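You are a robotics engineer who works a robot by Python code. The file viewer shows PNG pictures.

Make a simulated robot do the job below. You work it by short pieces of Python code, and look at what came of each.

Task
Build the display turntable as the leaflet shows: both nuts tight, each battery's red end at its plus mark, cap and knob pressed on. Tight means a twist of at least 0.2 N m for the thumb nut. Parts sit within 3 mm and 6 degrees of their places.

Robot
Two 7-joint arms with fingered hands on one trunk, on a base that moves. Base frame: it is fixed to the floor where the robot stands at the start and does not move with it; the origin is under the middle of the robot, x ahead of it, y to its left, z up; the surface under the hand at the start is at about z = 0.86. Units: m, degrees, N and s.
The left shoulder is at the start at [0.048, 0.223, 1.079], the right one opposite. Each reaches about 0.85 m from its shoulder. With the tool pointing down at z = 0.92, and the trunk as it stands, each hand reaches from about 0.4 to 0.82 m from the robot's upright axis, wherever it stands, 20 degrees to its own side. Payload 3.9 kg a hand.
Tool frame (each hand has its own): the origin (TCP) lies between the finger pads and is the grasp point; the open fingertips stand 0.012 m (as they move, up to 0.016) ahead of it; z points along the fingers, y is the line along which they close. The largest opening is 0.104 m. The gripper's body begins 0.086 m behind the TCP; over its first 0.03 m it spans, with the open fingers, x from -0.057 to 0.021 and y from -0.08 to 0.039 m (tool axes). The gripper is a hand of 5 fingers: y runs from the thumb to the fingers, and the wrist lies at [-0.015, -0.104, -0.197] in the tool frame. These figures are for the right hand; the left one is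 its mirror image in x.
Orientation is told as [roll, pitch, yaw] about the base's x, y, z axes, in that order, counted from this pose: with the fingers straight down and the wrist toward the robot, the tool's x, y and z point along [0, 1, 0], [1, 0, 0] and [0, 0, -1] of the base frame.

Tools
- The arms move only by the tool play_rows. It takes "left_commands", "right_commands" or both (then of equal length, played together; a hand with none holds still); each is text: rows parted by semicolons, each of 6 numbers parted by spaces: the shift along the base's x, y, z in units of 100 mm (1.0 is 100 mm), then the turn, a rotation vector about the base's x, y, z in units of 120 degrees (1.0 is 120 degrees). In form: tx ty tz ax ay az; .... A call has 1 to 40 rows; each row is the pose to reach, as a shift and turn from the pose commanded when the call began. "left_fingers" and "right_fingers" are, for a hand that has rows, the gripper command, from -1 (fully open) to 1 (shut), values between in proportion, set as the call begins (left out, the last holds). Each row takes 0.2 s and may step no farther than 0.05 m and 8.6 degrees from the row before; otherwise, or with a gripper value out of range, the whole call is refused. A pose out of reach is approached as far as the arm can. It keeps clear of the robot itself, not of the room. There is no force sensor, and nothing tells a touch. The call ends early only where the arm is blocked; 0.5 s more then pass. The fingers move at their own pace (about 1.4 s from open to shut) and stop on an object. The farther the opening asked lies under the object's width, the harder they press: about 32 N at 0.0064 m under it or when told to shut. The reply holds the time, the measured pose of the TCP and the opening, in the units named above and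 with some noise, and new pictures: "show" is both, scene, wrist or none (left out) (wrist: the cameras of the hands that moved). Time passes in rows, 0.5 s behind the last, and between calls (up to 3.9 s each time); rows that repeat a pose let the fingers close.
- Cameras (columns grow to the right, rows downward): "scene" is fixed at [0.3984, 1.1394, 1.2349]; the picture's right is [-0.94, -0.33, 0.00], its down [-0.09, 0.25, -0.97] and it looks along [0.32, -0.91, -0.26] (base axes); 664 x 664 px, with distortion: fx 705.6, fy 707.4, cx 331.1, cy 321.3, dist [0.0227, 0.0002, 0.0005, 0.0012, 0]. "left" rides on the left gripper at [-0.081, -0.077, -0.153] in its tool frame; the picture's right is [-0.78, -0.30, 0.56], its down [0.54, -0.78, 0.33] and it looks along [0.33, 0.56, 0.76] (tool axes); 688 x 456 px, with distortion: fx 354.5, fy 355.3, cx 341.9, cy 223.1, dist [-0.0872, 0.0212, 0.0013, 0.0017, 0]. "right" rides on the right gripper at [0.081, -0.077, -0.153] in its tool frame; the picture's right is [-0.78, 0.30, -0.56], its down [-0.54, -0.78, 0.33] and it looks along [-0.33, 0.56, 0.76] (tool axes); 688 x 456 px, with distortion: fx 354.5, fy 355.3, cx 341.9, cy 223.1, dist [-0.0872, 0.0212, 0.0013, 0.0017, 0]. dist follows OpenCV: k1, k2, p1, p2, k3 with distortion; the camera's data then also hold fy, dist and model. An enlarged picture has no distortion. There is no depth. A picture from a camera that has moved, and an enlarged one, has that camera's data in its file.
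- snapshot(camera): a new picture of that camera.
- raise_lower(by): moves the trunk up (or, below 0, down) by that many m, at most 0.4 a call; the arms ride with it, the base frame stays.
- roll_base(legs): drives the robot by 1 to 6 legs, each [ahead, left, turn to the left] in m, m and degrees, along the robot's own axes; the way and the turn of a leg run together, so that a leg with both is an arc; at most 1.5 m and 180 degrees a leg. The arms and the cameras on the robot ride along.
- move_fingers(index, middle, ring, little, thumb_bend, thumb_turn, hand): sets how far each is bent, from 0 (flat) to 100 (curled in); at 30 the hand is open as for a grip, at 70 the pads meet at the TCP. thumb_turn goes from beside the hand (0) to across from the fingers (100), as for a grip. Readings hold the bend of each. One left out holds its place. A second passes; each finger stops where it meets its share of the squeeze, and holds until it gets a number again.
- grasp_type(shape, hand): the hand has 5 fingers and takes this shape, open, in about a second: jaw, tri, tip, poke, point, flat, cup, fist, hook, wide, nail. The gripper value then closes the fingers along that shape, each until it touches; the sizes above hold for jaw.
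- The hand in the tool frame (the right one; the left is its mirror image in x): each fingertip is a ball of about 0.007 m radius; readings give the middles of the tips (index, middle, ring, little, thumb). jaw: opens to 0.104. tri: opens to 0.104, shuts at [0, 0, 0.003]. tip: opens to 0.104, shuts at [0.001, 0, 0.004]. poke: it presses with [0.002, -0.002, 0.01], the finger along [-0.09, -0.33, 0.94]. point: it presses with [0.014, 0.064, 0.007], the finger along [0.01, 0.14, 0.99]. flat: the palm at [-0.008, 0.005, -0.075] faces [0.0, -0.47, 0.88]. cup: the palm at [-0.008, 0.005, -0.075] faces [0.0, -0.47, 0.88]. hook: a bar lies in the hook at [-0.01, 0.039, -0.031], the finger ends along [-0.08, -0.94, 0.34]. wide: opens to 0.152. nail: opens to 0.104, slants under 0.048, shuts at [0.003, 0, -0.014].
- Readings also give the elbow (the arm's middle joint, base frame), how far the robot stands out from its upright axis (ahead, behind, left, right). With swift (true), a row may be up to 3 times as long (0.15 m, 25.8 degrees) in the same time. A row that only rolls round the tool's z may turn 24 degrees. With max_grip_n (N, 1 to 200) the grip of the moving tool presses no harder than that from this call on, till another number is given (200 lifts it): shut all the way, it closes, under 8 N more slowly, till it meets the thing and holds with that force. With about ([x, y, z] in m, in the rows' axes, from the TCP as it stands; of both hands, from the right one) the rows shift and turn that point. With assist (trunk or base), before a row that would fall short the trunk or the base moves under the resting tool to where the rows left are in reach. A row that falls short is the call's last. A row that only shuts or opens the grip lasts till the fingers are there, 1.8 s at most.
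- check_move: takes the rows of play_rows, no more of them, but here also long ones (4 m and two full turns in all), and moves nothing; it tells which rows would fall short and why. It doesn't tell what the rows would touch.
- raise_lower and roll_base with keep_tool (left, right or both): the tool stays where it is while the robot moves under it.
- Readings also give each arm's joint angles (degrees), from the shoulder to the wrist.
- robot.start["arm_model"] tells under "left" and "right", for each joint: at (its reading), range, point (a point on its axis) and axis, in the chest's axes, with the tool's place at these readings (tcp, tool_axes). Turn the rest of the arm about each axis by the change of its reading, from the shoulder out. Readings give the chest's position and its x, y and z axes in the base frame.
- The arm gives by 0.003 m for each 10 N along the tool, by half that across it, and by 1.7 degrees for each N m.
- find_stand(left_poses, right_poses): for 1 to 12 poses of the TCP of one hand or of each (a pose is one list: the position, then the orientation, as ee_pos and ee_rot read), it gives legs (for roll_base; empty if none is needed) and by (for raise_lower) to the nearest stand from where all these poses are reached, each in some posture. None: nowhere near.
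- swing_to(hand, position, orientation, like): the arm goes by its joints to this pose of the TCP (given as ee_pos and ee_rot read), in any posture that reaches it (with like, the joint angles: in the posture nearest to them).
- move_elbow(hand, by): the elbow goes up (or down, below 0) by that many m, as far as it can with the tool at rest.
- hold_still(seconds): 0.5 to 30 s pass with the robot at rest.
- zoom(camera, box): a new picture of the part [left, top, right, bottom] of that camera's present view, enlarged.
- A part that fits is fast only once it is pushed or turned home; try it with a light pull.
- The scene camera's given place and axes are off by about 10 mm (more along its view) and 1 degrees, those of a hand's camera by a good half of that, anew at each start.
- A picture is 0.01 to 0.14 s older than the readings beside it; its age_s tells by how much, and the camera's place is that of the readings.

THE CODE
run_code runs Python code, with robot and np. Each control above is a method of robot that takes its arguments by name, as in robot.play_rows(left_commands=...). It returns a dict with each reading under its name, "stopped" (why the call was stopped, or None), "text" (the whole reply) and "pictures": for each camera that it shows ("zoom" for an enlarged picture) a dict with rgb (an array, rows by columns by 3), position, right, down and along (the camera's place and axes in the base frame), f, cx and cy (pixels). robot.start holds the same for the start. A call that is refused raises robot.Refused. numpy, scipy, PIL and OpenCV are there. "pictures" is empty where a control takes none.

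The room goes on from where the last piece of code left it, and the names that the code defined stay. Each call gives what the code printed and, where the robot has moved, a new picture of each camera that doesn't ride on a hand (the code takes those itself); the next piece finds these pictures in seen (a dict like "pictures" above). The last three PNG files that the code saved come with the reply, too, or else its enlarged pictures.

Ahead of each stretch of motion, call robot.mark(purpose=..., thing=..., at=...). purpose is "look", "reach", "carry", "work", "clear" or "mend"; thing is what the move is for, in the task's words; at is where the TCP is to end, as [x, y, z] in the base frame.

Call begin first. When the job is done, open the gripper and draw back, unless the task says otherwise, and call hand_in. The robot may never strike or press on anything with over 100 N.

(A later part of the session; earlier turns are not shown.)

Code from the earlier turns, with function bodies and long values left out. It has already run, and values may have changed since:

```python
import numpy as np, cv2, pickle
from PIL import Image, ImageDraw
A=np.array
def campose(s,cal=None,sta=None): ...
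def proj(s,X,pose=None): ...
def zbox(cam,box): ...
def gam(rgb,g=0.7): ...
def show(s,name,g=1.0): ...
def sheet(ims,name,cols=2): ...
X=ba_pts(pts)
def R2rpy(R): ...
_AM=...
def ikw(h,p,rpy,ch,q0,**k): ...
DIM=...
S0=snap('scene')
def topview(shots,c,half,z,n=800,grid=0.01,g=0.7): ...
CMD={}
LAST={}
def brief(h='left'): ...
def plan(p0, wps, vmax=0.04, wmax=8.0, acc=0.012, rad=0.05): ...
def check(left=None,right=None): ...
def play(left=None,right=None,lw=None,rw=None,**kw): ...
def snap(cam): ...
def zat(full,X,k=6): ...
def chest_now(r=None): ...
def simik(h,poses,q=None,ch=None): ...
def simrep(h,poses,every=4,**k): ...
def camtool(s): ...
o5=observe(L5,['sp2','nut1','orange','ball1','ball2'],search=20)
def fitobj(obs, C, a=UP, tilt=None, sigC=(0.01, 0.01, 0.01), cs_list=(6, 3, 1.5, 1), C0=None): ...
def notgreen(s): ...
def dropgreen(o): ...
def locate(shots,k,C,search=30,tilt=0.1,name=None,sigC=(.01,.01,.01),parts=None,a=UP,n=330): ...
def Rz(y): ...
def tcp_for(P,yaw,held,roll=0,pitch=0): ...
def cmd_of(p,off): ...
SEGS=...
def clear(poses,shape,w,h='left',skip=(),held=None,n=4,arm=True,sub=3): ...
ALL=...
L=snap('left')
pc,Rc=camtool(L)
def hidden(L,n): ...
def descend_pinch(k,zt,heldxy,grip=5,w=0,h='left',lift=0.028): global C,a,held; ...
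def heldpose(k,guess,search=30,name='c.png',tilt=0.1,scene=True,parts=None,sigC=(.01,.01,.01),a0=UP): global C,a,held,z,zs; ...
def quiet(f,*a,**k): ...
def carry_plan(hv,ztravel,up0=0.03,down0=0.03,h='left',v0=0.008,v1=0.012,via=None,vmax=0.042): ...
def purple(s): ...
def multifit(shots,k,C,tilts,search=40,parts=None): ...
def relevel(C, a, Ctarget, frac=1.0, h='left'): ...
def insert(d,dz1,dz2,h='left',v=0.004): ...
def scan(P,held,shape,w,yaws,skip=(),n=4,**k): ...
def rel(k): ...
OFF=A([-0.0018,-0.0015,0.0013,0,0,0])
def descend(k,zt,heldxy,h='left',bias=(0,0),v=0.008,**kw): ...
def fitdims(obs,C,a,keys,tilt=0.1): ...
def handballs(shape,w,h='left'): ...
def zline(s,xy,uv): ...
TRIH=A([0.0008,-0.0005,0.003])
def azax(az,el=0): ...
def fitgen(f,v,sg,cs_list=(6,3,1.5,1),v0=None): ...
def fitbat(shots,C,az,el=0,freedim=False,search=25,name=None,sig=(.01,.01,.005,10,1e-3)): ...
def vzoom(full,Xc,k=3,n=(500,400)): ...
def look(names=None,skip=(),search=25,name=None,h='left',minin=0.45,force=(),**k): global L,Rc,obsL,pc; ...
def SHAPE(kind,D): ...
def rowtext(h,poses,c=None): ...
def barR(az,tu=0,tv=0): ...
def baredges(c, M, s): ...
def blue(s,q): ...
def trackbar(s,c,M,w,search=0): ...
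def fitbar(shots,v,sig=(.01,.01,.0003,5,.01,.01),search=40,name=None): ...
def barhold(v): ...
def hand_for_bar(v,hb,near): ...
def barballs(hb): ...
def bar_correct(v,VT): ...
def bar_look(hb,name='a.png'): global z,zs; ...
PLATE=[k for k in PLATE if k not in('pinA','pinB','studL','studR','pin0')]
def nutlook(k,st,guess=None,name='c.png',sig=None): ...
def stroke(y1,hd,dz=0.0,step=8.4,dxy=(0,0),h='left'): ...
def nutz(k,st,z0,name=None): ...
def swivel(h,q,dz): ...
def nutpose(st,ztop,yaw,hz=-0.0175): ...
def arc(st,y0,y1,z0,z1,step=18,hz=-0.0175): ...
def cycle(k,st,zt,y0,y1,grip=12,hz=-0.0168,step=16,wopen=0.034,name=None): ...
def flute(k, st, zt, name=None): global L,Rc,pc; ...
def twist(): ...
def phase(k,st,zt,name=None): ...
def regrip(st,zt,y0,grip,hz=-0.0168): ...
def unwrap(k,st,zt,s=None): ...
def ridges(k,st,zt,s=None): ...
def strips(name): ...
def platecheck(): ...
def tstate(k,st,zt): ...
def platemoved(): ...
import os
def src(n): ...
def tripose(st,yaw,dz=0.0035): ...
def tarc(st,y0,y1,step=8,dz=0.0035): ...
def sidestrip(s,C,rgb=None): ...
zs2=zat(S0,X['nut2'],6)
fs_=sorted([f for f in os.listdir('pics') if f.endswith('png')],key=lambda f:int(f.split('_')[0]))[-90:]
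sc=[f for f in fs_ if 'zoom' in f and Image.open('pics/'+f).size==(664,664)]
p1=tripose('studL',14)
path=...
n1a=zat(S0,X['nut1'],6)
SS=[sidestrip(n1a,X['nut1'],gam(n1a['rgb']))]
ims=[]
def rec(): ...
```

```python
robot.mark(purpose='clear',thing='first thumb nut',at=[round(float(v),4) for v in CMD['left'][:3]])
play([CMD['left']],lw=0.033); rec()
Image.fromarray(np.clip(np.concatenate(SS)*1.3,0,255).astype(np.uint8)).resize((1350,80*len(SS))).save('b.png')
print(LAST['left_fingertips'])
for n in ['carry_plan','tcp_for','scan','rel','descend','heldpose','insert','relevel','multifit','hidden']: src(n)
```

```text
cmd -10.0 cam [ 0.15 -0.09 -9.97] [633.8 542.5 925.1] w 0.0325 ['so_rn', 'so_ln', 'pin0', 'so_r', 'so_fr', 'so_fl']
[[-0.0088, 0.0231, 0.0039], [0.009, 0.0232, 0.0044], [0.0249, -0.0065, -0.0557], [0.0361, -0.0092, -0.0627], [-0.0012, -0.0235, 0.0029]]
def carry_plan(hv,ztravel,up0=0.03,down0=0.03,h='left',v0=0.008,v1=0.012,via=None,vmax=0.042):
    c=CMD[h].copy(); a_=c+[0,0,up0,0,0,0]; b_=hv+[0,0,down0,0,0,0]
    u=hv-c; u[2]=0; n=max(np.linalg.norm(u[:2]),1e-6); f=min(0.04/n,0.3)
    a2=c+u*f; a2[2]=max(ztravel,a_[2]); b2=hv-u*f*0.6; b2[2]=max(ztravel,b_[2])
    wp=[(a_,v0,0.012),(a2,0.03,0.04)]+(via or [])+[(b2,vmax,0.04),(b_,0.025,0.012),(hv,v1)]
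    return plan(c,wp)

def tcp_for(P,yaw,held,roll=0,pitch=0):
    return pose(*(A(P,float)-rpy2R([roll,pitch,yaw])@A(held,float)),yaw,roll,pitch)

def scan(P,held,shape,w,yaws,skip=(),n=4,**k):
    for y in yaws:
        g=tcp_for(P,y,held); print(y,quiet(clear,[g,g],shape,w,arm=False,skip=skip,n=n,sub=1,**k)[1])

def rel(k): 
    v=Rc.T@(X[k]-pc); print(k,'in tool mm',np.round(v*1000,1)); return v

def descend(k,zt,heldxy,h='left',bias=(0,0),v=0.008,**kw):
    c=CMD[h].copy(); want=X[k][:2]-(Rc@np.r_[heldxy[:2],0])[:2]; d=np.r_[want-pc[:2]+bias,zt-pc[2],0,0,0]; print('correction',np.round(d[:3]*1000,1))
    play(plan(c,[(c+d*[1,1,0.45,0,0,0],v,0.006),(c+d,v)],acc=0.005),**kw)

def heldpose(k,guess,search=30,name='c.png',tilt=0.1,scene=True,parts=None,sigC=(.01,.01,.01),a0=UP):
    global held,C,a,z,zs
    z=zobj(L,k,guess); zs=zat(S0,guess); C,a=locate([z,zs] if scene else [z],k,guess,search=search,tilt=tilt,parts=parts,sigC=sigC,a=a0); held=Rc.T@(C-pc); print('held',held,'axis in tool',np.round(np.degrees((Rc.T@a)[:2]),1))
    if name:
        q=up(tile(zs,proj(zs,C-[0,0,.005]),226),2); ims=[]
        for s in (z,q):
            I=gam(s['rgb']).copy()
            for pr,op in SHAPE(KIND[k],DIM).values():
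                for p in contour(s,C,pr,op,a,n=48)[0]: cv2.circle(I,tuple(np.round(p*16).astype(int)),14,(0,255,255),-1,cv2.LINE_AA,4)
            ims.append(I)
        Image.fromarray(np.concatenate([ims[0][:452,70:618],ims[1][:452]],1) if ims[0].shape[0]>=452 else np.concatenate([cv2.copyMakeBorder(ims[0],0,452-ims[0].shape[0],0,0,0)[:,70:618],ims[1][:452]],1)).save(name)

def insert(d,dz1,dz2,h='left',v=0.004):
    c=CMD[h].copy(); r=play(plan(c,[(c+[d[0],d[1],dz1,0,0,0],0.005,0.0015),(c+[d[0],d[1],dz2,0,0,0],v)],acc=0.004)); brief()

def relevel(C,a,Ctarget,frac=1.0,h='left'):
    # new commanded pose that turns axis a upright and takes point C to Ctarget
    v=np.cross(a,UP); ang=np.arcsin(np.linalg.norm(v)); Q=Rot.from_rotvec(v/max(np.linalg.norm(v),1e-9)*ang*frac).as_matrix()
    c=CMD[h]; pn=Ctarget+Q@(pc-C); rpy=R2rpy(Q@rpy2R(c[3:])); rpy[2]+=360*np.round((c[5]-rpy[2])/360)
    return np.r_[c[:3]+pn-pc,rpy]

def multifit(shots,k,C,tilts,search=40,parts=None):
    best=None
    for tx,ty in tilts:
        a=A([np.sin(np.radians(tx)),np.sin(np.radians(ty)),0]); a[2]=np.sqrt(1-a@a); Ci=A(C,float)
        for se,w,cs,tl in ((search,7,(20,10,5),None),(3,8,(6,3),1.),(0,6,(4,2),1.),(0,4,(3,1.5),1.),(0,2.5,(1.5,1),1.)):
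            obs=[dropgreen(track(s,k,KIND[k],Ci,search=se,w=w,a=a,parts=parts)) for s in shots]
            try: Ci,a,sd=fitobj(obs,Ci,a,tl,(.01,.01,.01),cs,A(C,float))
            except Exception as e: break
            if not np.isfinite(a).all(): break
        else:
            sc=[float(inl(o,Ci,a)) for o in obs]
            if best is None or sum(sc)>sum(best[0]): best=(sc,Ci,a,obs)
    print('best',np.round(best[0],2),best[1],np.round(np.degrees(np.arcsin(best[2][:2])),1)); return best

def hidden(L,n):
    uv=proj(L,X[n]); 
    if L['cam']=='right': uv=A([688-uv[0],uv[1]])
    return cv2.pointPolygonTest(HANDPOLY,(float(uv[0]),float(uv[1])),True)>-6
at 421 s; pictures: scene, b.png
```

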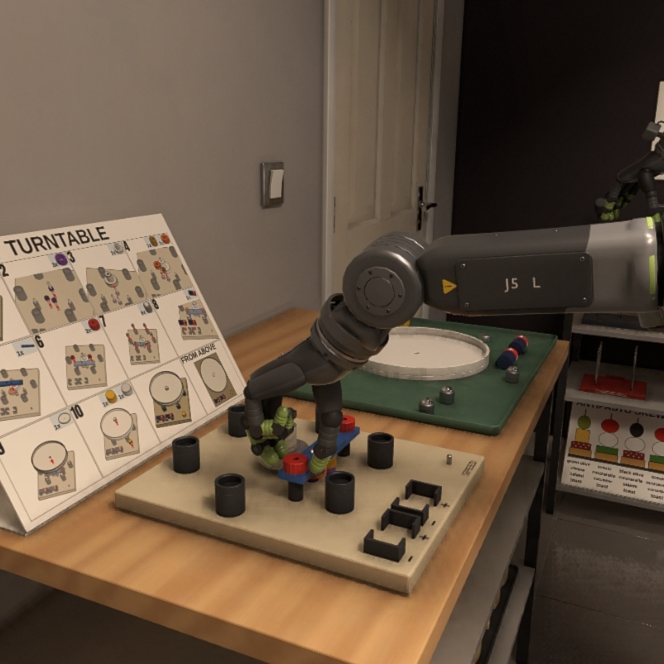

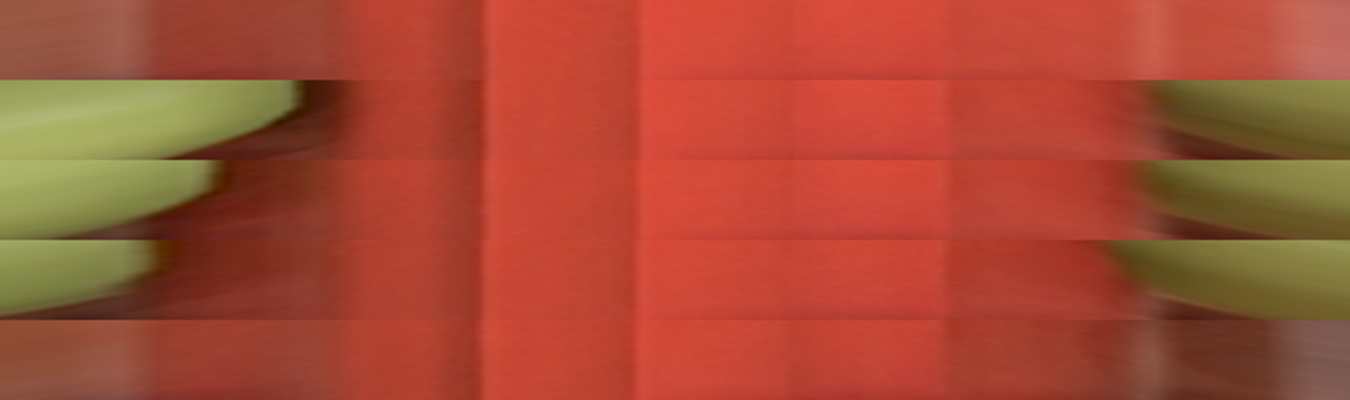

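```python
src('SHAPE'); print({k:round(v,2) for k,v in DIM.items()}); print({k:np.round(X[k],4) for k in X if k.startswith(('ball','so_','cap','knob','plat','kpin'))})
z7=zbox('scene',[105,300,225,420]); z8=zbox('scene',[10,385,150,525])
sheet([gam(z7['rgb']),gam(z8['rgb'])],'a.png')
```

```text
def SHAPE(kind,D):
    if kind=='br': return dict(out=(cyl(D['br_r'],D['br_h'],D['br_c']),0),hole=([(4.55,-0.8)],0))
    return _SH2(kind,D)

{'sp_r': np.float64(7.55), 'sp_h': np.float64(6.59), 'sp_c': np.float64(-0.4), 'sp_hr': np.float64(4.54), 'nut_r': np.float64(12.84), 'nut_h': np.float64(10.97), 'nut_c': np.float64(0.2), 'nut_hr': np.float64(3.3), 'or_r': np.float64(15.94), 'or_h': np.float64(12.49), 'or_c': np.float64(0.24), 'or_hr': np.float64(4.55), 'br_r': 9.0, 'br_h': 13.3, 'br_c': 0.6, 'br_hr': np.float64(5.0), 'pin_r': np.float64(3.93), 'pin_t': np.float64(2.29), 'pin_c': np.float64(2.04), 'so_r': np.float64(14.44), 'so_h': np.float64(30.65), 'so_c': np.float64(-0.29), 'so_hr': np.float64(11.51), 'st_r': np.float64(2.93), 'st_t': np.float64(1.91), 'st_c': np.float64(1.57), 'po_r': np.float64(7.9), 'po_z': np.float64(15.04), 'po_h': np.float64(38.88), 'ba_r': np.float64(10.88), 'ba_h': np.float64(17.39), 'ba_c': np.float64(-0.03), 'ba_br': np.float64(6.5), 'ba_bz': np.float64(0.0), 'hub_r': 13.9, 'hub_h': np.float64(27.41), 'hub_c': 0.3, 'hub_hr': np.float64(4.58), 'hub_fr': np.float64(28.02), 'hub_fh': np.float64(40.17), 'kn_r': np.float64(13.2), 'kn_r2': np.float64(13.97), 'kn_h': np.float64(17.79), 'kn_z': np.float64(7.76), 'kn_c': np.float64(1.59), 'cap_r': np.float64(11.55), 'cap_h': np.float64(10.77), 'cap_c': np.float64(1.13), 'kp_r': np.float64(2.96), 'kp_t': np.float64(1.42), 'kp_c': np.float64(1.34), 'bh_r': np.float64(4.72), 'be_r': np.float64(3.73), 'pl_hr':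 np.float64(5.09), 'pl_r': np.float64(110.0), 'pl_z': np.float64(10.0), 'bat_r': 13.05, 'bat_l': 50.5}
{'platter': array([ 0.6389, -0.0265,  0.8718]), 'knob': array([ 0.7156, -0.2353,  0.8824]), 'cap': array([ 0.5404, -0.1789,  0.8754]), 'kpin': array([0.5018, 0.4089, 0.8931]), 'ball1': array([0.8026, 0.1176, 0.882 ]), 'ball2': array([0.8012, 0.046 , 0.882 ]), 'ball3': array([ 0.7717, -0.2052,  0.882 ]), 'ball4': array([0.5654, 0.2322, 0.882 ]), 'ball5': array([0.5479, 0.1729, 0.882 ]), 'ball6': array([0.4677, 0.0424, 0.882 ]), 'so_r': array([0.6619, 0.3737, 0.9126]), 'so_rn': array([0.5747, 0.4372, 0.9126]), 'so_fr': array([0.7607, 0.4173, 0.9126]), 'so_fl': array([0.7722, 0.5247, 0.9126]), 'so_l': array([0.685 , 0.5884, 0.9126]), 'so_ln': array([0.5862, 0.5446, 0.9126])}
at 421 s; pictures: a.png
```

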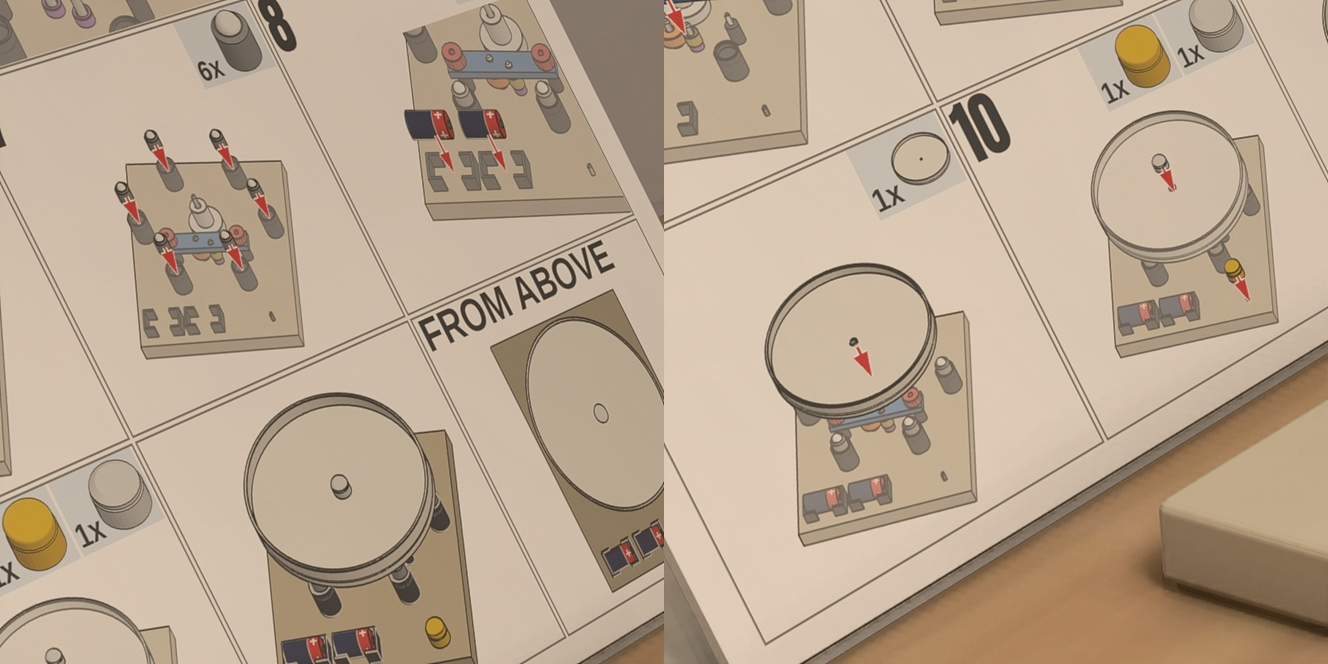

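```python
BALLH=A([TRIH[0],TRIH[1],-0.001])   # top centre of the roller body in the tool frame: pads ~5 mm under its top
def reachq(g,q0=None):
    best=None
    seeds=[LAST['left_joint angles'],[62,135,-69,126,91,-37,26],[82,102,-72,84,129,-105,-107],[30,100,-60,90,80,-40,0],[0,100,-40,90,80,-40,40]] if q0 is None else [q0]
    q,e,pts=ikw('left',g[:3],g[3:],chest_now(),A(seeds[0],float),it=60,marg=0)
    m=_AM['left']['rng']; mg=np.minimum(q-m[:,0],m[:,1]-q)
    return 'err %.1f minmarg %.0f(J%d) elbz %.2f'%(e*1000,mg.min(),mg.argmin()+1,pts[3][2])
for k in ['ball1','ball2','ball3','ball4','ball5','ball6']:
    print(k)
    for y in (60,30,0,-30,-60,-90,-120):
        g=tcp_for(X[k],y,BALLH); print('  ',y,reachq(g),quiet(clear,[g,g],'tri',0.034,arm=False,skip=(k,'floor'),n=4,sub=1)[1])
print(_AM['left']['rng'].T)
```

```text
ball1
   60 err 0.0 minmarg 10(J6) elbz 1.11 clear mm: wall_far -2.7@0, rib1 0.1@0, floor 4.4@0, rib2 12.5@0
   30 err 0.0 minmarg 18(J6) elbz 1.07 clear mm: wall_far -5.0@0, floor 4.4@0, rib1 10.7@0, rib2 19.6@0
   0 err 0.0 minmarg 31(J6) elbz 1.03 clear mm: wall_far -5.0@0, floor 4.4@0, rib1 23.4@0, rib2 30.8@0
   -30 err 0.0 minmarg 45(J6) elbz 1.01 clear mm: wall_far -5.0@0, floor 4.4@0, rib1 13.0@0, rib2 25.1@0
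   -60 err 0.0 minmarg 49(J6) elbz 1.02 clear mm: wall_far -4.9@0, rib1 3.4@0, floor 4.4@0, rib2 14.0@0
   -90 err 0.0 minmarg 36(J6) elbz 1.02 clear mm: rib1 -1.3@0, wall_far 3.7@0, floor 4.4@0, rib2 11.6@0
   -120 err 0.0 minmarg 18(J6) elbz 1.05 clear mm: wall_far 3.8@0, rib1 4.0@0, floor 4.4@0, rib2 11.4@0
ball2
   60 err 0.0 minmarg 10(J6) elbz 1.11 clear mm: wall_far -5.0@0, rib2 0.5@0, floor 4.4@0, rim 22.0@0
   30 err 0.0 minmarg 17(J6) elbz 1.08 clear mm: wall_far -4.9@0, floor 4.4@0, rib2 12.5@0, rim 15.4@0
   0 err 0.0 minmarg 29(J6) elbz 1.03 clear mm: wall_far -2.8@0, floor 4.4@0, rib2 14.8@0, rim 17.7@0
   -30 err 0.0 minmarg 42(J6) elbz 1.01 clear mm: wall_far -5.0@0, rib2 2.9@0, floor 4.4@0, rim 27.9@0
   -60 err 0.0 minmarg 48(J6) elbz 1.01 clear mm: rib2 -5.6@0, wall_far -4.3@0, floor 4.4@0, ball1 28.9@0
   -90 err 0.0 minmarg 38(J6) elbz 1.02 clear mm: rib2 -5.6@0, wall_far -2.6@0, floor 4.4@0, ball1 20.8@0
   -120 err 0.0 minmarg 20(J6) elbz 1.05 clear mm: wall_far -2.6@0, floor 4.4@0, rib2 5.1@0, rim 17.2@0
ball3
   60 err 60.2 minmarg 4(J6) elbz 1.05 clear mm: wall_far -5.0@0, floor 4.4@0, knob 20.7@0, wall_right 23.3@0
   30 err 11.3 minmarg 13(J2) elbz 1.06 clear mm: wall_far -4.2@0, floor 4.4@0, knob 13.5@0, wall_right 31.5@0
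   0 err 0.0 minmarg 27(J2) elbz 1.04 clear mm: wall_far -3.9@0, floor 4.4@0, knob 18.2@0, wall_right 43.5@0
   -30 err 0.0 minmarg 36(J2) elbz 1.03 clear mm: wall_far -5.0@0, floor 4.4@0, knob 31.1@0, wall_right 31.6@0
   -60 err 0.0 minmarg 37(J2) elbz 1.02 clear mm: wall_far -5.0@0, floor 4.4@0, wall_right 23.3@0, knob 39.5@0
   -90 err 0.0 minmarg 24(J4) elbz 1.05 clear mm: wall_far -1.3@0, floor 4.4@0, wall_right 22.6@0, knob 26.4@0
   -120 err 48.3 minmarg 17(J4) elbz 1.06 clear mm: wall_far -1.3@0, floor 4.4@0, knob 15.8@0, wall_right 22.4@0
ball4
   60 err 4.4 minmarg 0(J6) elbz 1.12 clear mm: wall_left -5.0@0, floor 4.4@0, ball5 13.1@0, wall_near 74.3@0
   30 err 34.0 minmarg 0(J4) elbz 1.07 clear mm: wall_left -4.2@0, floor 4.4@0, ball5 25.1@0, wall_near 70.5@0
   0 err 67.9 minmarg 0(J4) elbz 1.14 clear mm: floor 4.4@0, wall_left 4.9@0, ball5 38.9@0, wall_near 64.3@0
   -30 err 29.8 minmarg 0(J4) elbz 1.15 clear mm: floor 4.4@0, wall_left 5.1@0, ball5 34.2@0, wall_near 66.4@0
   -60 err 0.0 minmarg 7(J4) elbz 1.13 clear mm: wall_left -4.4@0, floor 4.4@0, ball5 20.1@0, wall_near 76.5@0
   -90 err 0.0 minmarg 18(J4) elbz 1.10 clear mm: wall_left -7.0@0, floor 4.4@0, ball5 12.7@0, wall_near 88.8@0
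   -120 err 0.0 minmarg 27(J4) elbz 1.09 clear mm: wall_left -6.9@0, floor 4.4@0, ball5 12.9@0, wall_near 76.2@0
ball5
   60 err 0.0 minmarg 2(J7) elbz 1.17 clear mm: floor 4.4@0, ball4 12.9@0, wall_left 48.0@0, wall_near 65.6@0
   30 err 23.9 minmarg 0(J4) elbz 1.12 clear mm: floor 4.4@0, ball4 18.0@0, wall_left 48.7@0, wall_near 60.0@0
   0 err 66.2 minmarg 0(J4) elbz 1.06 clear mm: floor 4.4@0, ball4 25.0@0, wall_left 52.0@0, wall_near 53.9@0
   -30 err 63.9 minmarg 0(J4) elbz 1.11 clear mm: floor 4.4@0, ball4 30.2@0, wall_near 56.0@0, rim 57.6@0
   -60 err 0.0 minmarg 1(J4) elbz 1.12 clear mm: floor 4.4@0, ball4 27.9@0, wall_left 53.1@0, rim 56.0@0
   -90 err 0.0 minmarg 12(J4) elbz 1.09 clear mm: floor 4.4@0, ball4 14.6@0, wall_left 47.0@0, rim 53.3@0
   -120 err 0.0 minmarg 22(J4) elbz 1.07 clear mm: floor 4.4@0, ball4 13.1@0, wall_left 48.9@0, rim 49.7@0
ball6
   60 err 3.4 minmarg 0(J7) elbz 1.33 clear mm: floor 4.4@0, wall_near 7.4@0, bat1 26.3@0, rim 41.1@0
   30 err 0.0 minmarg 2(J7) elbz 1.24 clear mm: wall_near -2.1@0, floor 4.4@0, rim 28.1@0, platter 32.0@0
   0 err 26.3 minmarg 0(J4) elbz 1.19 clear mm: wall_near -6.3@0, floor 4.4@0, rim 21.7@0, platter 27.0@0
   -30 err 71.8 minmarg 0(J4) elbz 1.11 clear mm: wall_near -5.1@0, floor 4.4@0, bat1 20.6@0, rim 22.0@0
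   -60 err 61.3 minmarg 0(J4) elbz 1.03 clear mm: wall_near 1.8@0, floor 4.4@0, bat1 14.2@0, rim 24.4@0
   -90 err 0.0 minmarg 0(J4) elbz 1.02 clear mm: floor 4.4@0, wall_near 12.0@0, bat1 14.4@0, rim 28.4@0
   -120 err 0.0 minmarg 11(J4) elbz 1.03 clear mm: wall_near 0.8@0, floor 4.4@0, bat1 17.1@0, rim 36.1@0
[[ -66.  -23. -147.    2. -164. -115. -172.]
 [ 170.  147.  147.  144.  164.  115.  172.]]
at 421 s; pictures: none, as the robot has not moved
```

```python
for k in ['so_fl','so_fr','so_l','so_r','so_ln','so_rn']:
    print(k)
    for y in (60,30,0,-30,-60,-90):
        g=tcp_for(X[k]+[0,0,0.0115],y,BALLH); print('  ',y,reachq(g),quiet(clear,[g,g],'tri',0.032,arm=False,skip=(k,'floor'),n=3,sub=1)[1])
zs_=zat(S0,X['so_ln'],6); show(zs_,'a.png',0.5)
```

```text
so_fl
   60 err 0.0 minmarg 37(J2) elbz 1.18 clear mm: floor 29.1@0, hub_fl 55.9@0, so_fr 61.9@0
   30 err 0.0 minmarg 37(J2) elbz 1.16 clear mm: floor 29.1@0, hub_fl 49.8@0, hub 54.0@0
   0 err 0.0 minmarg 38(J2) elbz 1.13 clear mm: floor 29.1@0, hub_fl 51.9@0, hub 57.0@0
   -30 err 0.0 minmarg 44(J2) elbz 1.09 clear mm: floor 29.1@0, so_l 59.1@0, hub_fl 60.2@0
   -60 err 0.0 minmarg 28(J6) elbz 1.08 clear mm: floor 29.1@0, so_fr 61.8@0, so_l 61.8@0
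   -90 err 20.7 minmarg 0(J6) elbz 1.08 clear mm: floor 29.1@0, hub_fl 59.0@0, so_fr 60.3@0
so_fr
   60 err 0.0 minmarg 10(J6) elbz 1.07 clear mm: floor 29.2@0, hub 53.5@0, pin0 55.1@0
   30 err 0.0 minmarg 39(J4) elbz 1.16 clear mm: floor 29.2@0, so_r 59.1@0, so_fl 60.2@0
   0 err 0.0 minmarg 38(J2) elbz 1.15 clear mm: floor 29.2@0, hub_fl 56.1@0, so_r 61.8@0
   -30 err 0.0 minmarg 43(J2) elbz 1.11 clear mm: floor 29.2@0, hub_fl 49.9@0, hub 54.1@0
   -60 err 0.0 minmarg 42(J6) elbz 1.09 clear mm: floor 29.2@0, hub_fl 51.9@0, hub 57.0@0
   -90 err 0.0 minmarg 18(J6) elbz 1.07 clear mm: floor 29.2@0, so_fl 59.1@0, hub_fl 60.3@0
so_l
   60 err 0.0 minmarg 26(J2) elbz 1.19 clear mm: nut1 22.0@0, bridge 24.9@0, floor 29.2@0
   30 err 0.0 minmarg 23(J2) elbz 1.17 clear mm: nut1 19.7@0, bridge 23.1@0, floor 29.2@0
   0 err 0.0 minmarg 25(J2) elbz 1.10 clear mm: nut1 28.6@0, floor 29.2@0, bridge 30.1@0
   -30 err 0.0 minmarg 31(J2) elbz 1.07 clear mm: floor 29.2@0, bridge 41.0@0, nut1 41.8@0
   -60 err 0.0 minmarg 24(J6) elbz 1.08 clear mm: floor 29.2@0, bridge 38.0@0, nut1 38.7@0
   -90 err 0.0 minmarg 1(J6) elbz 1.08 clear mm: nut1 26.2@0, bridge 27.4@0, floor 29.2@0
so_r
   60 err 0.0 minmarg 20(J4) elbz 1.24 clear mm: floor 29.2@0, nut2 29.2@0, bridge 33.8@0
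   30 err 0.0 minmarg 15(J4) elbz 1.19 clear mm: floor 29.2@0, nut2 36.3@0, studR 44.6@0
   0 err 0.0 minmarg 18(J4) elbz 1.16 clear mm: floor 29.2@0, nut2 35.4@0, bridge 35.6@0
   -30 err 0.0 minmarg 27(J4) elbz 1.12 clear mm: nut2 23.3@0, bridge 26.1@0, floor 29.2@0
   -60 err 0.0 minmarg 35(J2) elbz 1.09 clear mm: nut2 19.1@0, bridge 22.6@0, floor 29.2@0
   -90 err 0.0 minmarg 32(J6) elbz 1.09 clear mm: nut2 26.6@0, bridge 28.5@0, floor 29.2@0
so_ln
   60 err 0.0 minmarg 14(J2) elbz 1.18 clear mm: bridge 13.1@0, nut1 13.2@0, studL_post 21.8@0
   30 err 0.0 minmarg 9(J2) elbz 1.12 clear mm: nut1 2.1@0, bridge 5.1@0, studL 12.9@0
   0 err 0.0 minmarg 8(J2) elbz 1.07 clear mm: nut1 3.4@0, bridge 5.1@0, studL 14.1@0
   -30 err 0.0 minmarg 13(J2) elbz 1.05 clear mm: nut1 2.0@0, bridge 4.6@0, studL 12.8@0
   -60 err 0.0 minmarg 21(J2) elbz 1.06 clear mm: bridge 8.1@0, nut1 12.6@0, studL_post 21.5@0
   -90 err 0.0 minmarg 16(J6) elbz 1.10 clear mm: bridge 16.8@0, nut1 25.1@0, orange 26.7@0
so_rn
   60 err 0.0 minmarg 6(J4) elbz 1.22 clear mm: bridge 10.6@0, nut2 17.1@0, studR_post 25.3@0
   30 err 0.0 minmarg 5(J4) elbz 1.15 clear mm: nut2 4.8@0, bridge 5.0@0, studR 15.5@0
   0 err 0.0 minmarg 9(J2) elbz 1.09 clear mm: nut2 1.3@0, bridge 5.2@0, studR 12.1@0
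   -30 err 0.0 minmarg 11(J2) elbz 1.06 clear mm: nut2 0.9@0, bridge 4.6@0, studR 11.7@0
   -60 err 0.0 minmarg 18(J2) elbz 1.06 clear mm: nut2 8.5@0, bridge 9.5@0, studR_post 18.6@0
   -90 err 0.0 minmarg 26(J6) elbz 1.09 clear mm: bridge 20.7@0, nut2 21.1@0, studR_post 28.9@0
at 421 s; pictures: a.png
```

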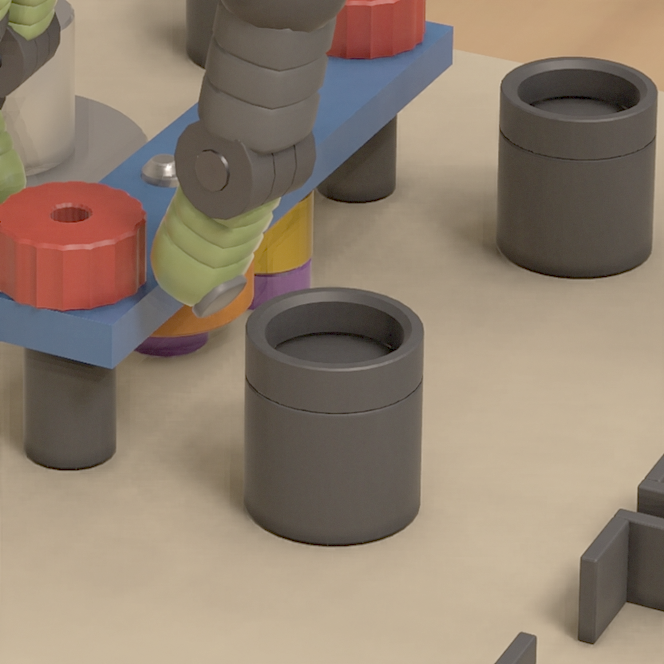

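```python
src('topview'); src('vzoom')
def allshots():
    out={}
    def add(s,nm):
        if isinstance(s,dict) and 'rgb' in s and 'cam' in s and 'R' in s: out[id(s)]=(nm,s)
        elif isinstance(s,dict) and 's' in s and isinstance(s['s'],dict): add(s['s'],nm)
    for nm,v in list(globals().items()):
        add(v,nm)
        if isinstance(v,(list,tuple)):
            for i,u in enumerate(v[:2000]): add(u,'%s[%d]'%(nm,i))
        elif isinstance(v,dict) and nm not in('__builtins__',):
            for i,u in list(v.items())[:2000]: add(u,'%s[%r]'%(nm,i))
    return list(out.values())
AS=allshots(); print(len(AS))
def seeing(P,m=60):
    r=[]
    for nm,s in AS:
        c,R=campose(s); Y=(P-c)@R; H,W=s['rgb'].shape[:2]
        if Y[2]>0.05 and np.hypot(*Y[:2])/Y[2]<1.3:
            u,v=proj(s,P)
            if m<u<W-m and m<v<H-m: r.append((round(s['f']/Y[2]/1000,2),nm,s['cam'],np.round(c,2),s))
    return sorted(r,key=lambda t:-t[0])
for k in ('ball1','ball2','ball3','ball4'):
    print(k,[(a,b,c,list(d)) for a,b,c,d,s in seeing(X[k])[:5]])
```

```text
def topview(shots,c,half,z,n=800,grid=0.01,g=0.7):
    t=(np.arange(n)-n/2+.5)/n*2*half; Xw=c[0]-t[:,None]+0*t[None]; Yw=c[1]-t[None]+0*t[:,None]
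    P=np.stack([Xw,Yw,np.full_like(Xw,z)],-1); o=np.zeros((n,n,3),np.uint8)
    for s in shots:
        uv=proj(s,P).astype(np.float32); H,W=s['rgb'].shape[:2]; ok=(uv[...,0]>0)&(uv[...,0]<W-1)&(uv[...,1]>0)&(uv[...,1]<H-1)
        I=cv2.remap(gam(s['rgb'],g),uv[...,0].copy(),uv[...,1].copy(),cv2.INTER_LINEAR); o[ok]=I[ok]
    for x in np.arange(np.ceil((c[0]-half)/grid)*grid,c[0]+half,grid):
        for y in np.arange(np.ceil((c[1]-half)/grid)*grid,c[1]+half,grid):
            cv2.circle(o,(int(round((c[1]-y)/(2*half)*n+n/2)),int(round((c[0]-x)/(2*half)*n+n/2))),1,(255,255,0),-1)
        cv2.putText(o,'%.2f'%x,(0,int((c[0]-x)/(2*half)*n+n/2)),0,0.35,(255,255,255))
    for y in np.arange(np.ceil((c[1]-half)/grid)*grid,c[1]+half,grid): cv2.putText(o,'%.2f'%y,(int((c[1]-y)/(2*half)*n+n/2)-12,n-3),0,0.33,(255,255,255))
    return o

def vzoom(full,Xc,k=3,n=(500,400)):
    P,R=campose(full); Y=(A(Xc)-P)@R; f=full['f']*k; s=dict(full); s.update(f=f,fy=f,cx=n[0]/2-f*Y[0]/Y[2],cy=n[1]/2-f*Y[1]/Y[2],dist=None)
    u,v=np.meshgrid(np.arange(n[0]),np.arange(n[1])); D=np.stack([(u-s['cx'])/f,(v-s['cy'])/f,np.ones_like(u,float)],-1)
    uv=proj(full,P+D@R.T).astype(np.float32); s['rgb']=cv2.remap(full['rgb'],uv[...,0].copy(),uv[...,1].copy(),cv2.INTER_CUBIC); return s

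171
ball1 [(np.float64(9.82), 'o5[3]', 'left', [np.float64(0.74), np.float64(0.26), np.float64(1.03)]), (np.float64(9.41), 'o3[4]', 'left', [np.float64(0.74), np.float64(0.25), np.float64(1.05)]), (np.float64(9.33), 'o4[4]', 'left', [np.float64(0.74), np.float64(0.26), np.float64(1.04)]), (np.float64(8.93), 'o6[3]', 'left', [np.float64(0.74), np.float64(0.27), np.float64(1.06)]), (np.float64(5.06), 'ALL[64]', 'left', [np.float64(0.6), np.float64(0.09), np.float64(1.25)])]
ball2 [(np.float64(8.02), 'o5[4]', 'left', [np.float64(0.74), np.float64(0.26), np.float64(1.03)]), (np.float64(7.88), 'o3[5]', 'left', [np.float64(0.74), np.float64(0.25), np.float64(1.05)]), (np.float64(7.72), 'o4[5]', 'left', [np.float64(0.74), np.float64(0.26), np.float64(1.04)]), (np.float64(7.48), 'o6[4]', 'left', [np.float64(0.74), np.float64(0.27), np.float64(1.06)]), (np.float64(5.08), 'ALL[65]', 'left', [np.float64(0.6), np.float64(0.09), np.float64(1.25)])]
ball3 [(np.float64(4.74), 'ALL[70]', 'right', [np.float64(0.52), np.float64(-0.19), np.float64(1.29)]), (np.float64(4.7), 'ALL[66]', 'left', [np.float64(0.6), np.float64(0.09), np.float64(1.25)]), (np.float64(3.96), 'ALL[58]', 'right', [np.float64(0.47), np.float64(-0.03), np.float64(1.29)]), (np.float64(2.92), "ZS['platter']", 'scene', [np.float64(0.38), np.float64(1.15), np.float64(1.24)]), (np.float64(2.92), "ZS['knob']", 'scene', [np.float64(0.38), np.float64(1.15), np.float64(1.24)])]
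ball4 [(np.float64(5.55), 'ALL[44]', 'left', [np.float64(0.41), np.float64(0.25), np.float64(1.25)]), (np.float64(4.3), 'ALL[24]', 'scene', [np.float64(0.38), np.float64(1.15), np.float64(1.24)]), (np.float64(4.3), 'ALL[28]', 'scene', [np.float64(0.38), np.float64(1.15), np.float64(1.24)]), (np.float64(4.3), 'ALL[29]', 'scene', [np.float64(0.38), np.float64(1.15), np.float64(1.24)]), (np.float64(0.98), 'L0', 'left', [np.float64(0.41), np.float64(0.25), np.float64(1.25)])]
at 421 s; pictures: none, as the robot has not moved
```

```python
ims=[topview([ALL[65],ALL[64]],[0.80,0.082],0.08,0.875,n=700), topview([o5[4]['s'],o5[3]['s']],[0.80,0.082],0.08,0.875,n=700)]
sheet(ims,'a.png')
ims=[topview([ALL[70]['s'] if 's' in ALL[70] else ALL[70]],[0.77,-0.205],0.05,0.876,n=500),topview([ALL[44]['s'] if 's' in ALL[44] else ALL[44]],[0.565,0.232],0.05,0.876,n=500)]
sheet(ims,'b.png')
```

```text
Traceback (most recent call last):
  File "code134", line 1, in <module>
    ims=[topview([ALL[65],ALL[64]],[0.80,0.082],0.08,0.875,n=700), topview([o5[4]['s'],o5[3]['s']],[0.80,0.082],0.08,0.875,n=700)]
         ~~~~~~~^^^^^^^^^^^^^^^^^^^^^^^^^^^^^^^^^^^^^^^^^^^^^^^^^
  File "code18", line 8, in topview
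    uv=proj(s,P).astype(np.float32); H,W=s['rgb'].shape[:2]; ok=(uv[...,0]>0)&(uv[...,0]<W-1)&(uv[...,1]>0)&(uv[...,1]<H-1)
       ~~~~^^^^^
KeyError: 'cam'
at 421 s; pictures: none, as the robot has not moved
```

```python
ims=[topview([ALL[65]['s'],ALL[64]['s']],[0.80,0.082],0.08,0.875,n=700,g=0.55), topview([o5[4]['s'],o5[3]['s']],[0.80,0.082],0.08,0.875,n=700,g=0.55)]
sheet(ims,'a.png')
ims=[topview([ALL[70]['s']],[0.77,-0.205],0.05,0.876,n=500,g=0.55),topview([ALL[44]['s']],[0.565,0.232],0.05,0.876,n=500,g=0.55)]
sheet(ims,'b.png')
```

```text
at 421 s; pictures: a.png, b.png
```

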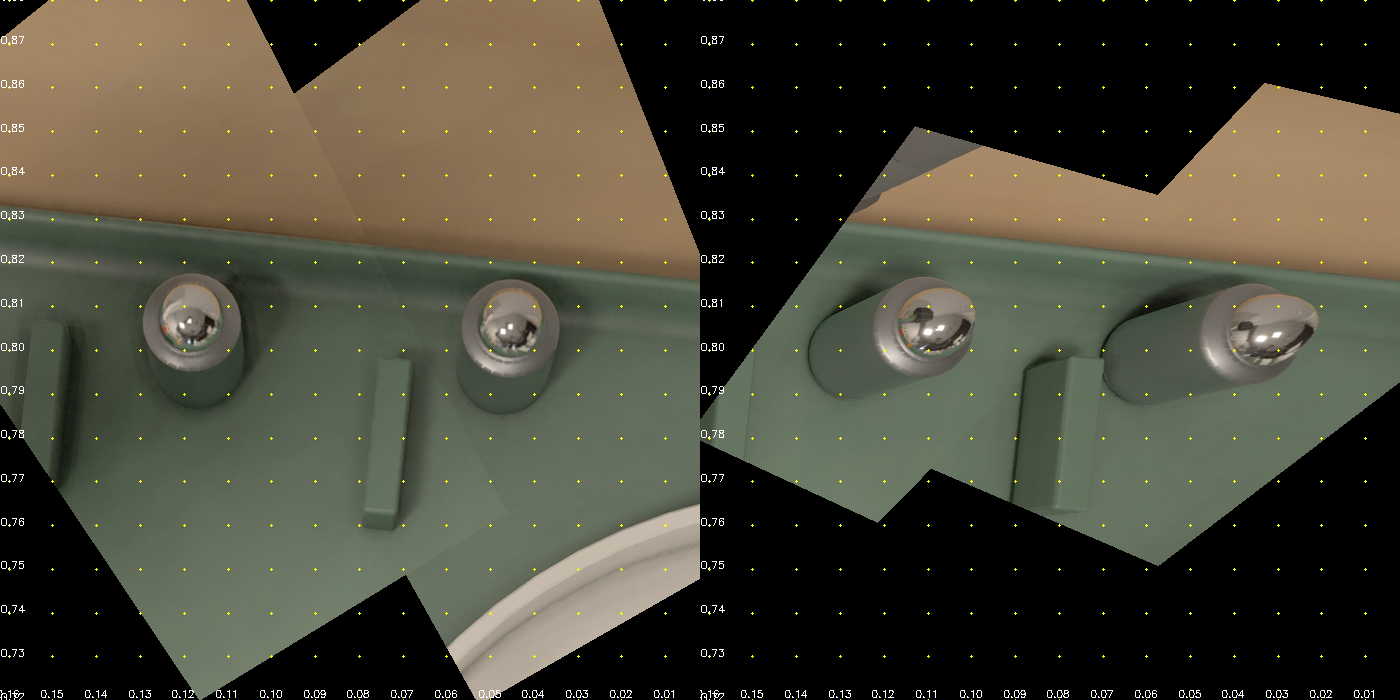

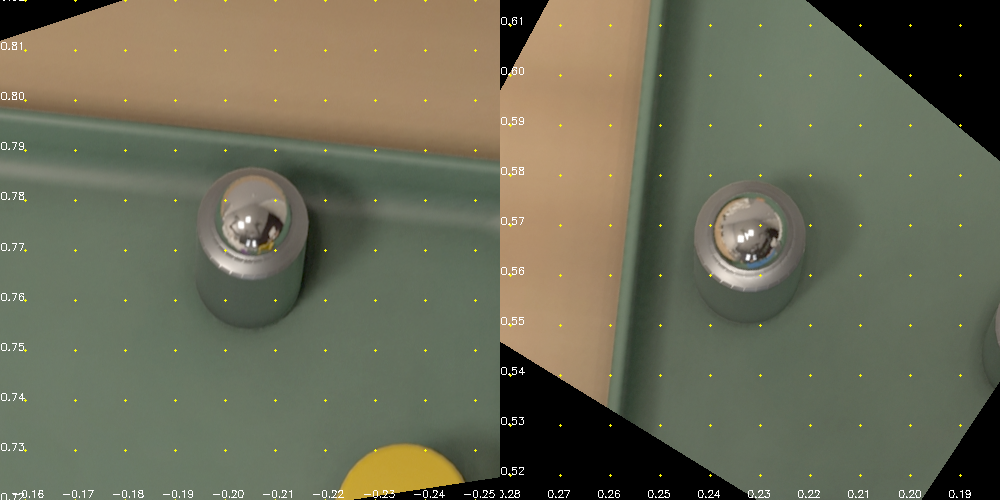

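```python
SEGS['rib1']=((.772,.155),(.8035,.151),.0036,.874); SEGS['rib2']=((.766,.0755),(.7945,.0722),.0036,.874)
SEGS['wall_far']=((.8385,.22),(.7845,-.262),.0016,.876)
WB=0.029
for k,ys in (('ball1',(-110,-115,-120)),('ball2',(-104,-108,-112)),('ball3',(-96,-100,-104))):
    for y in ys:
        g=tcp_for(X[k],y,BALLH); print(k,y,reachq(g),quiet(clear,[g,g],'tri',WB,arm=False,skip=(k,'floor'),n=3,sub=1)[1])
def reach_plan(k,yaw,H=None,hover=0.026,zt=0.975,up0=0.028,via=None):
    g=tcp_for(X[k]-OFF,yaw,BALLH if H is None else H); hv=g+[0,0,hover,0,0,0]
    return carry_plan(hv,zt,up0=up0,down0=0.02,v0=0.016,v1=0.014,via=via),g
path,g=reach_plan('ball1',-117)
clear(path,'tri',0.032,skip=()); print(check(path),len(path))
```

```text
ball1 -110 err 0.0 minmarg 24(J6) elbz 1.04 clear mm: rib1 2.6@0, floor 4.4@0, wall_far 9.7@0
ball1 -115 err 0.0 minmarg 21(J6) elbz 1.04 clear mm: rib1 3.8@0, floor 4.4@0, wall_far 7.9@0
ball1 -120 err 0.0 minmarg 18(J6) elbz 1.05 clear mm: floor 4.4@0, rib1 5.2@0, wall_far 6.2@0
ball2 -104 err 0.0 minmarg 30(J6) elbz 1.03 clear mm: rib2 0.6@0, wall_far 4.0@0, floor 4.4@0
ball2 -108 err 0.0 minmarg 27(J6) elbz 1.03 clear mm: rib2 1.9@0, wall_far 3.8@0, floor 4.4@0
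ball2 -112 err 0.0 minmarg 25(J6) elbz 1.04 clear mm: wall_far 2.4@0, rib2 3.3@0, floor 4.4@0
ball3 -96 err 1.6 minmarg 4(J4) elbz 1.08 clear mm: wall_far 2.3@0, floor 4.4@0, knob 24.2@0
ball3 -100 err 14.5 minmarg 20(J4) elbz 1.05 clear mm: wall_far 3.8@0, floor 4.4@0, knob 22.8@0
ball3 -104 err 21.2 minmarg 19(J4) elbz 1.05 clear mm: floor 4.4@0, wall_far 5.3@0, knob 21.4@0
Traceback (most recent call last):
  File "code136", line 10, in <module>
    path,g=reach_plan('ball1',-117)
           ~~~~~~~~~~^^^^^^^^^^^^^^
  File "code136", line 8, in reach_plan
    g=tcp_for(X[k]-OFF,yaw,BALLH if H is None else H); hv=g+[0,0,hover,0,0,0]
              ~~~~^~~~
ValueError: operands could not be broadcast together with shapes (3,) (6,)
at 421 s; pictures: none, as the robot has not moved
```

```python
print(OFF)
def reach_plan(k,yaw,H=None,hover=0.026,zt=0.975,up0=0.028,via=None):
    g=tcp_for(X[k]-OFF[:3],yaw,BALLH if H is None else H); hv=g+[0,0,hover,0,0,0]
    return carry_plan(hv,zt,up0=up0,down0=0.02,v0=0.016,v1=0.014,via=via),g
path,g=reach_plan('ball1',-117)
clear(path,'tri',0.032,skip=()); print(check(path),len(path)); print(np.round(path,3))
```

```text
[-0.0018 -0.0015  0.0013  0.      0.      0.    ]
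ik err 0.0 mm; joint margins [81. 14. 70. 41. 46. 10. 90.] end q [  85.   45.  -53.   46.  101. -102.  -82.] elbow z min 1.038
clear mm: nut1 1.9@0, ball1 10.4@17, bridge 10.6@0, studL 12.6@0
every row is in reach 18
[[   0.635    0.544    0.935    0.       0.     -10.   ]
 [   0.637    0.54     0.952    0.       0.     -11.038]
 [   0.646    0.518    0.967    0.       0.     -16.625]
 [   0.658    0.487    0.975    0.       0.     -24.298]
 [   0.671    0.454    0.975    0.       0.     -32.55 ]
 [   0.684    0.422    0.975    0.       0.     -40.803]
 [   0.697    0.389    0.975    0.       0.     -49.055]
 [   0.71     0.356    0.975    0.       0.     -57.307]
 [   0.723    0.323    0.975    0.       0.     -65.56 ]
 [   0.736    0.291    0.975    0.       0.     -73.812]
 [   0.749    0.258    0.975    0.       0.     -82.064]
 [   0.762    0.225    0.975    0.       0.     -90.317]
 [   0.774    0.192    0.975    0.       0.     -98.569]
 [   0.787    0.159    0.974    0.       0.    -106.806]
 [   0.797    0.134    0.957    0.       0.    -113.201]
 [   0.802    0.123    0.935    0.       0.    -115.925]
 [   0.803    0.119    0.915    0.       0.    -116.996]
 [   0.803    0.119    0.906    0.       0.    -117.   ]]
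at 421 s; pictures: scene
```

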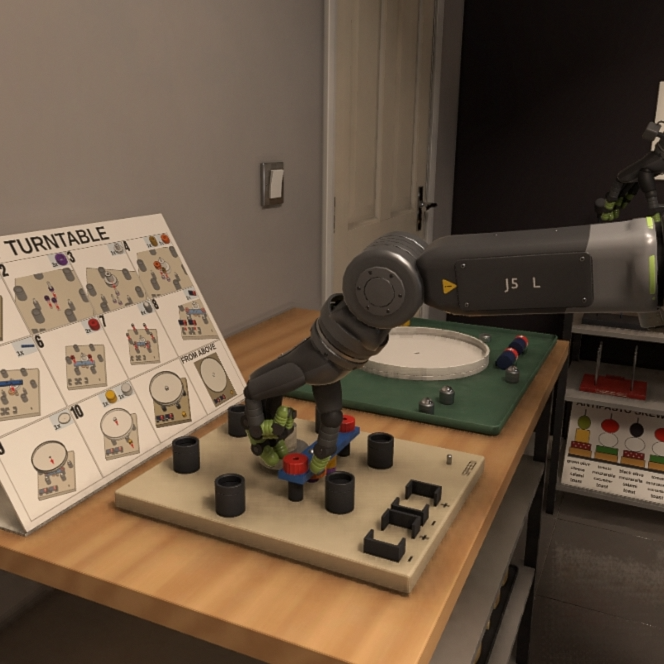

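```python
def r4(v): return [round(float(x),4) for x in v[:3]]
robot.mark(purpose='reach',thing='ball roller',at=r4(g))
play(path,lw=WB)
look(force=['ball1'],name='b.png'); rel('ball1'); brief('left')
sheet([gam(zat(L,X['ball1'],2.5)['rgb'],0.6)],'a.png',1)
```

```text
left inliers {'ball1': 0.83, 'ball3': 0.78, 'knob': 0.95}
  sta mm [ 0.3 -0.5 -0.1] deg [ 0.06 -0.11  0.04]
TCP [0.8035 0.117  0.9083] [  -0.1     0.15 -116.49] off [ 0.1 -2.   2.7]
ball1 in tool mm [-1.  -0.  26.4]
t 425.3 left [0.8028, 0.1169, 0.9083] [-0.3, -0.1, -116.5] cmd [   0.8034    0.119     0.9057    0.        0.     -117.    ] w 0.029 idx [-0.0085  0.022   0.0047] thumb [ 0.0006 -0.0211  0.0033] q [85.2, 45.8, -52.1, 48.9, 101.7, -101.9, -80.4] elb [0.5905, 0.3222, 1.0366]
at 425 s; pictures: scene, b.png, a.png
```

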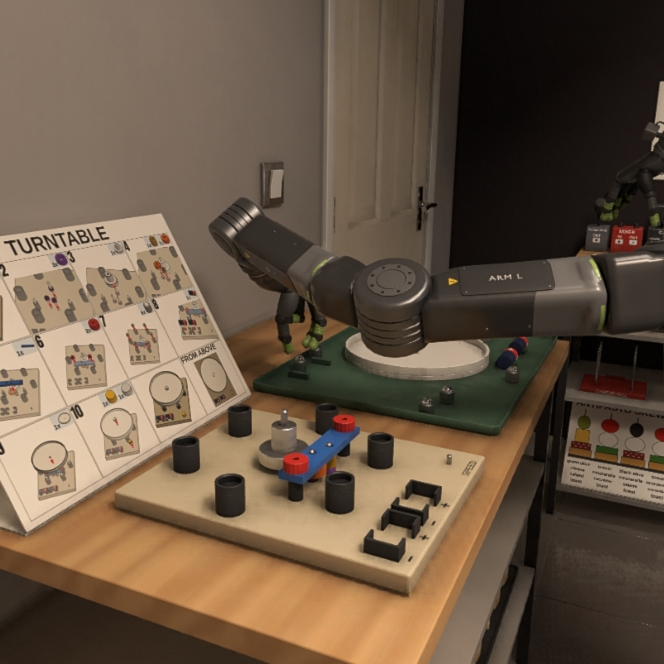

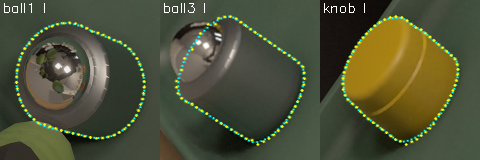

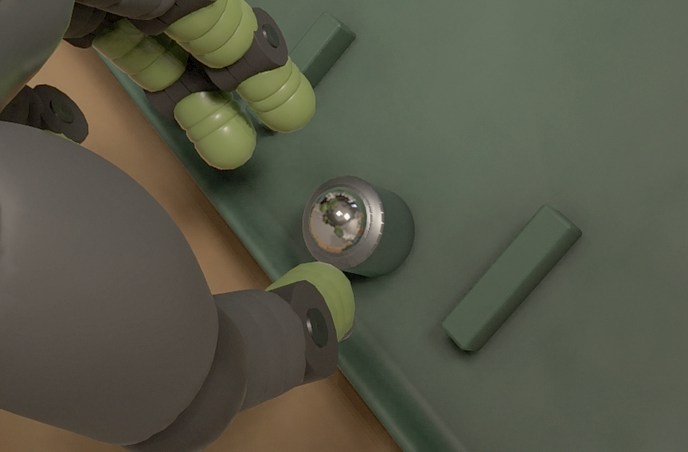

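```python
BALLH=A([0.0004,0.0005,-0.001])
descend('ball1',0.881,BALLH)
play([CMD['left']],lw=0,max_grip_n=8)
look(skip=['ball1']); brief('left'); print(LAST['left_fingertips'])
heldpose('ball1',X['ball1'],search=20)
```

```text
correction [ -1.1   1.2 -27.3]
left inliers {'ball3': 0.7, 'knob': 0.86}
  sta mm [-0.1 -0.  -0.3] deg [-0.04  0.14  0.06]
TCP [0.8006 0.1194 0.8794] [  -0.26   -0.09 -116.91] off [-1.7 -0.8  1.1]
t 428.8 left [0.8008, 0.1199, 0.8808] [-0.2, -0.2, -117.0] cmd [   0.8024    0.1202    0.8783    0.        0.     -117.    ] w 0.0174 idx [-0.0099  0.0127  0.0044] thumb [-0.0002 -0.0156  0.0024] q [81.7, 46.3, -51.5, 50.0, 101.6, -99.9, -82.1] elb [0.5876, 0.327, 1.0245]
[[-0.0099, 0.0127, 0.0044], [0.0098, 0.0152, 0.0035], [0.0247, -0.0071, -0.0568], [0.0362, -0.0081, -0.0627], [-0.0002, -0.0156, 0.0024]]
ball1 at [0.8016 0.1199 0.8838] tilt deg (toward x,y) [-0.2 -0.1] sd [0.19 0.45 0.36] inl [0.47, 0.28]
held [ 0.0006 -0.0008 -0.0043] axis in tool [-0.4  0.2]
Traceback (most recent call last):
  File "code139", line 5, in <module>
    heldpose('ball1',X['ball1'],search=20)
    ~~~~~~~~^^^^^^^^^^^^^^^^^^^^^^^^^^^^^^
  File "code47", line 12, in heldpose
    q=up(tile(zs,proj(zs,C-[0,0,.005]),226),2); ims=[]
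TypeError: 'numpy.ndarray' object is not callable
at 429 s; pictures: scene, 1332_zoom.png, 1333_zoom.png, 1334_zoom.png
```

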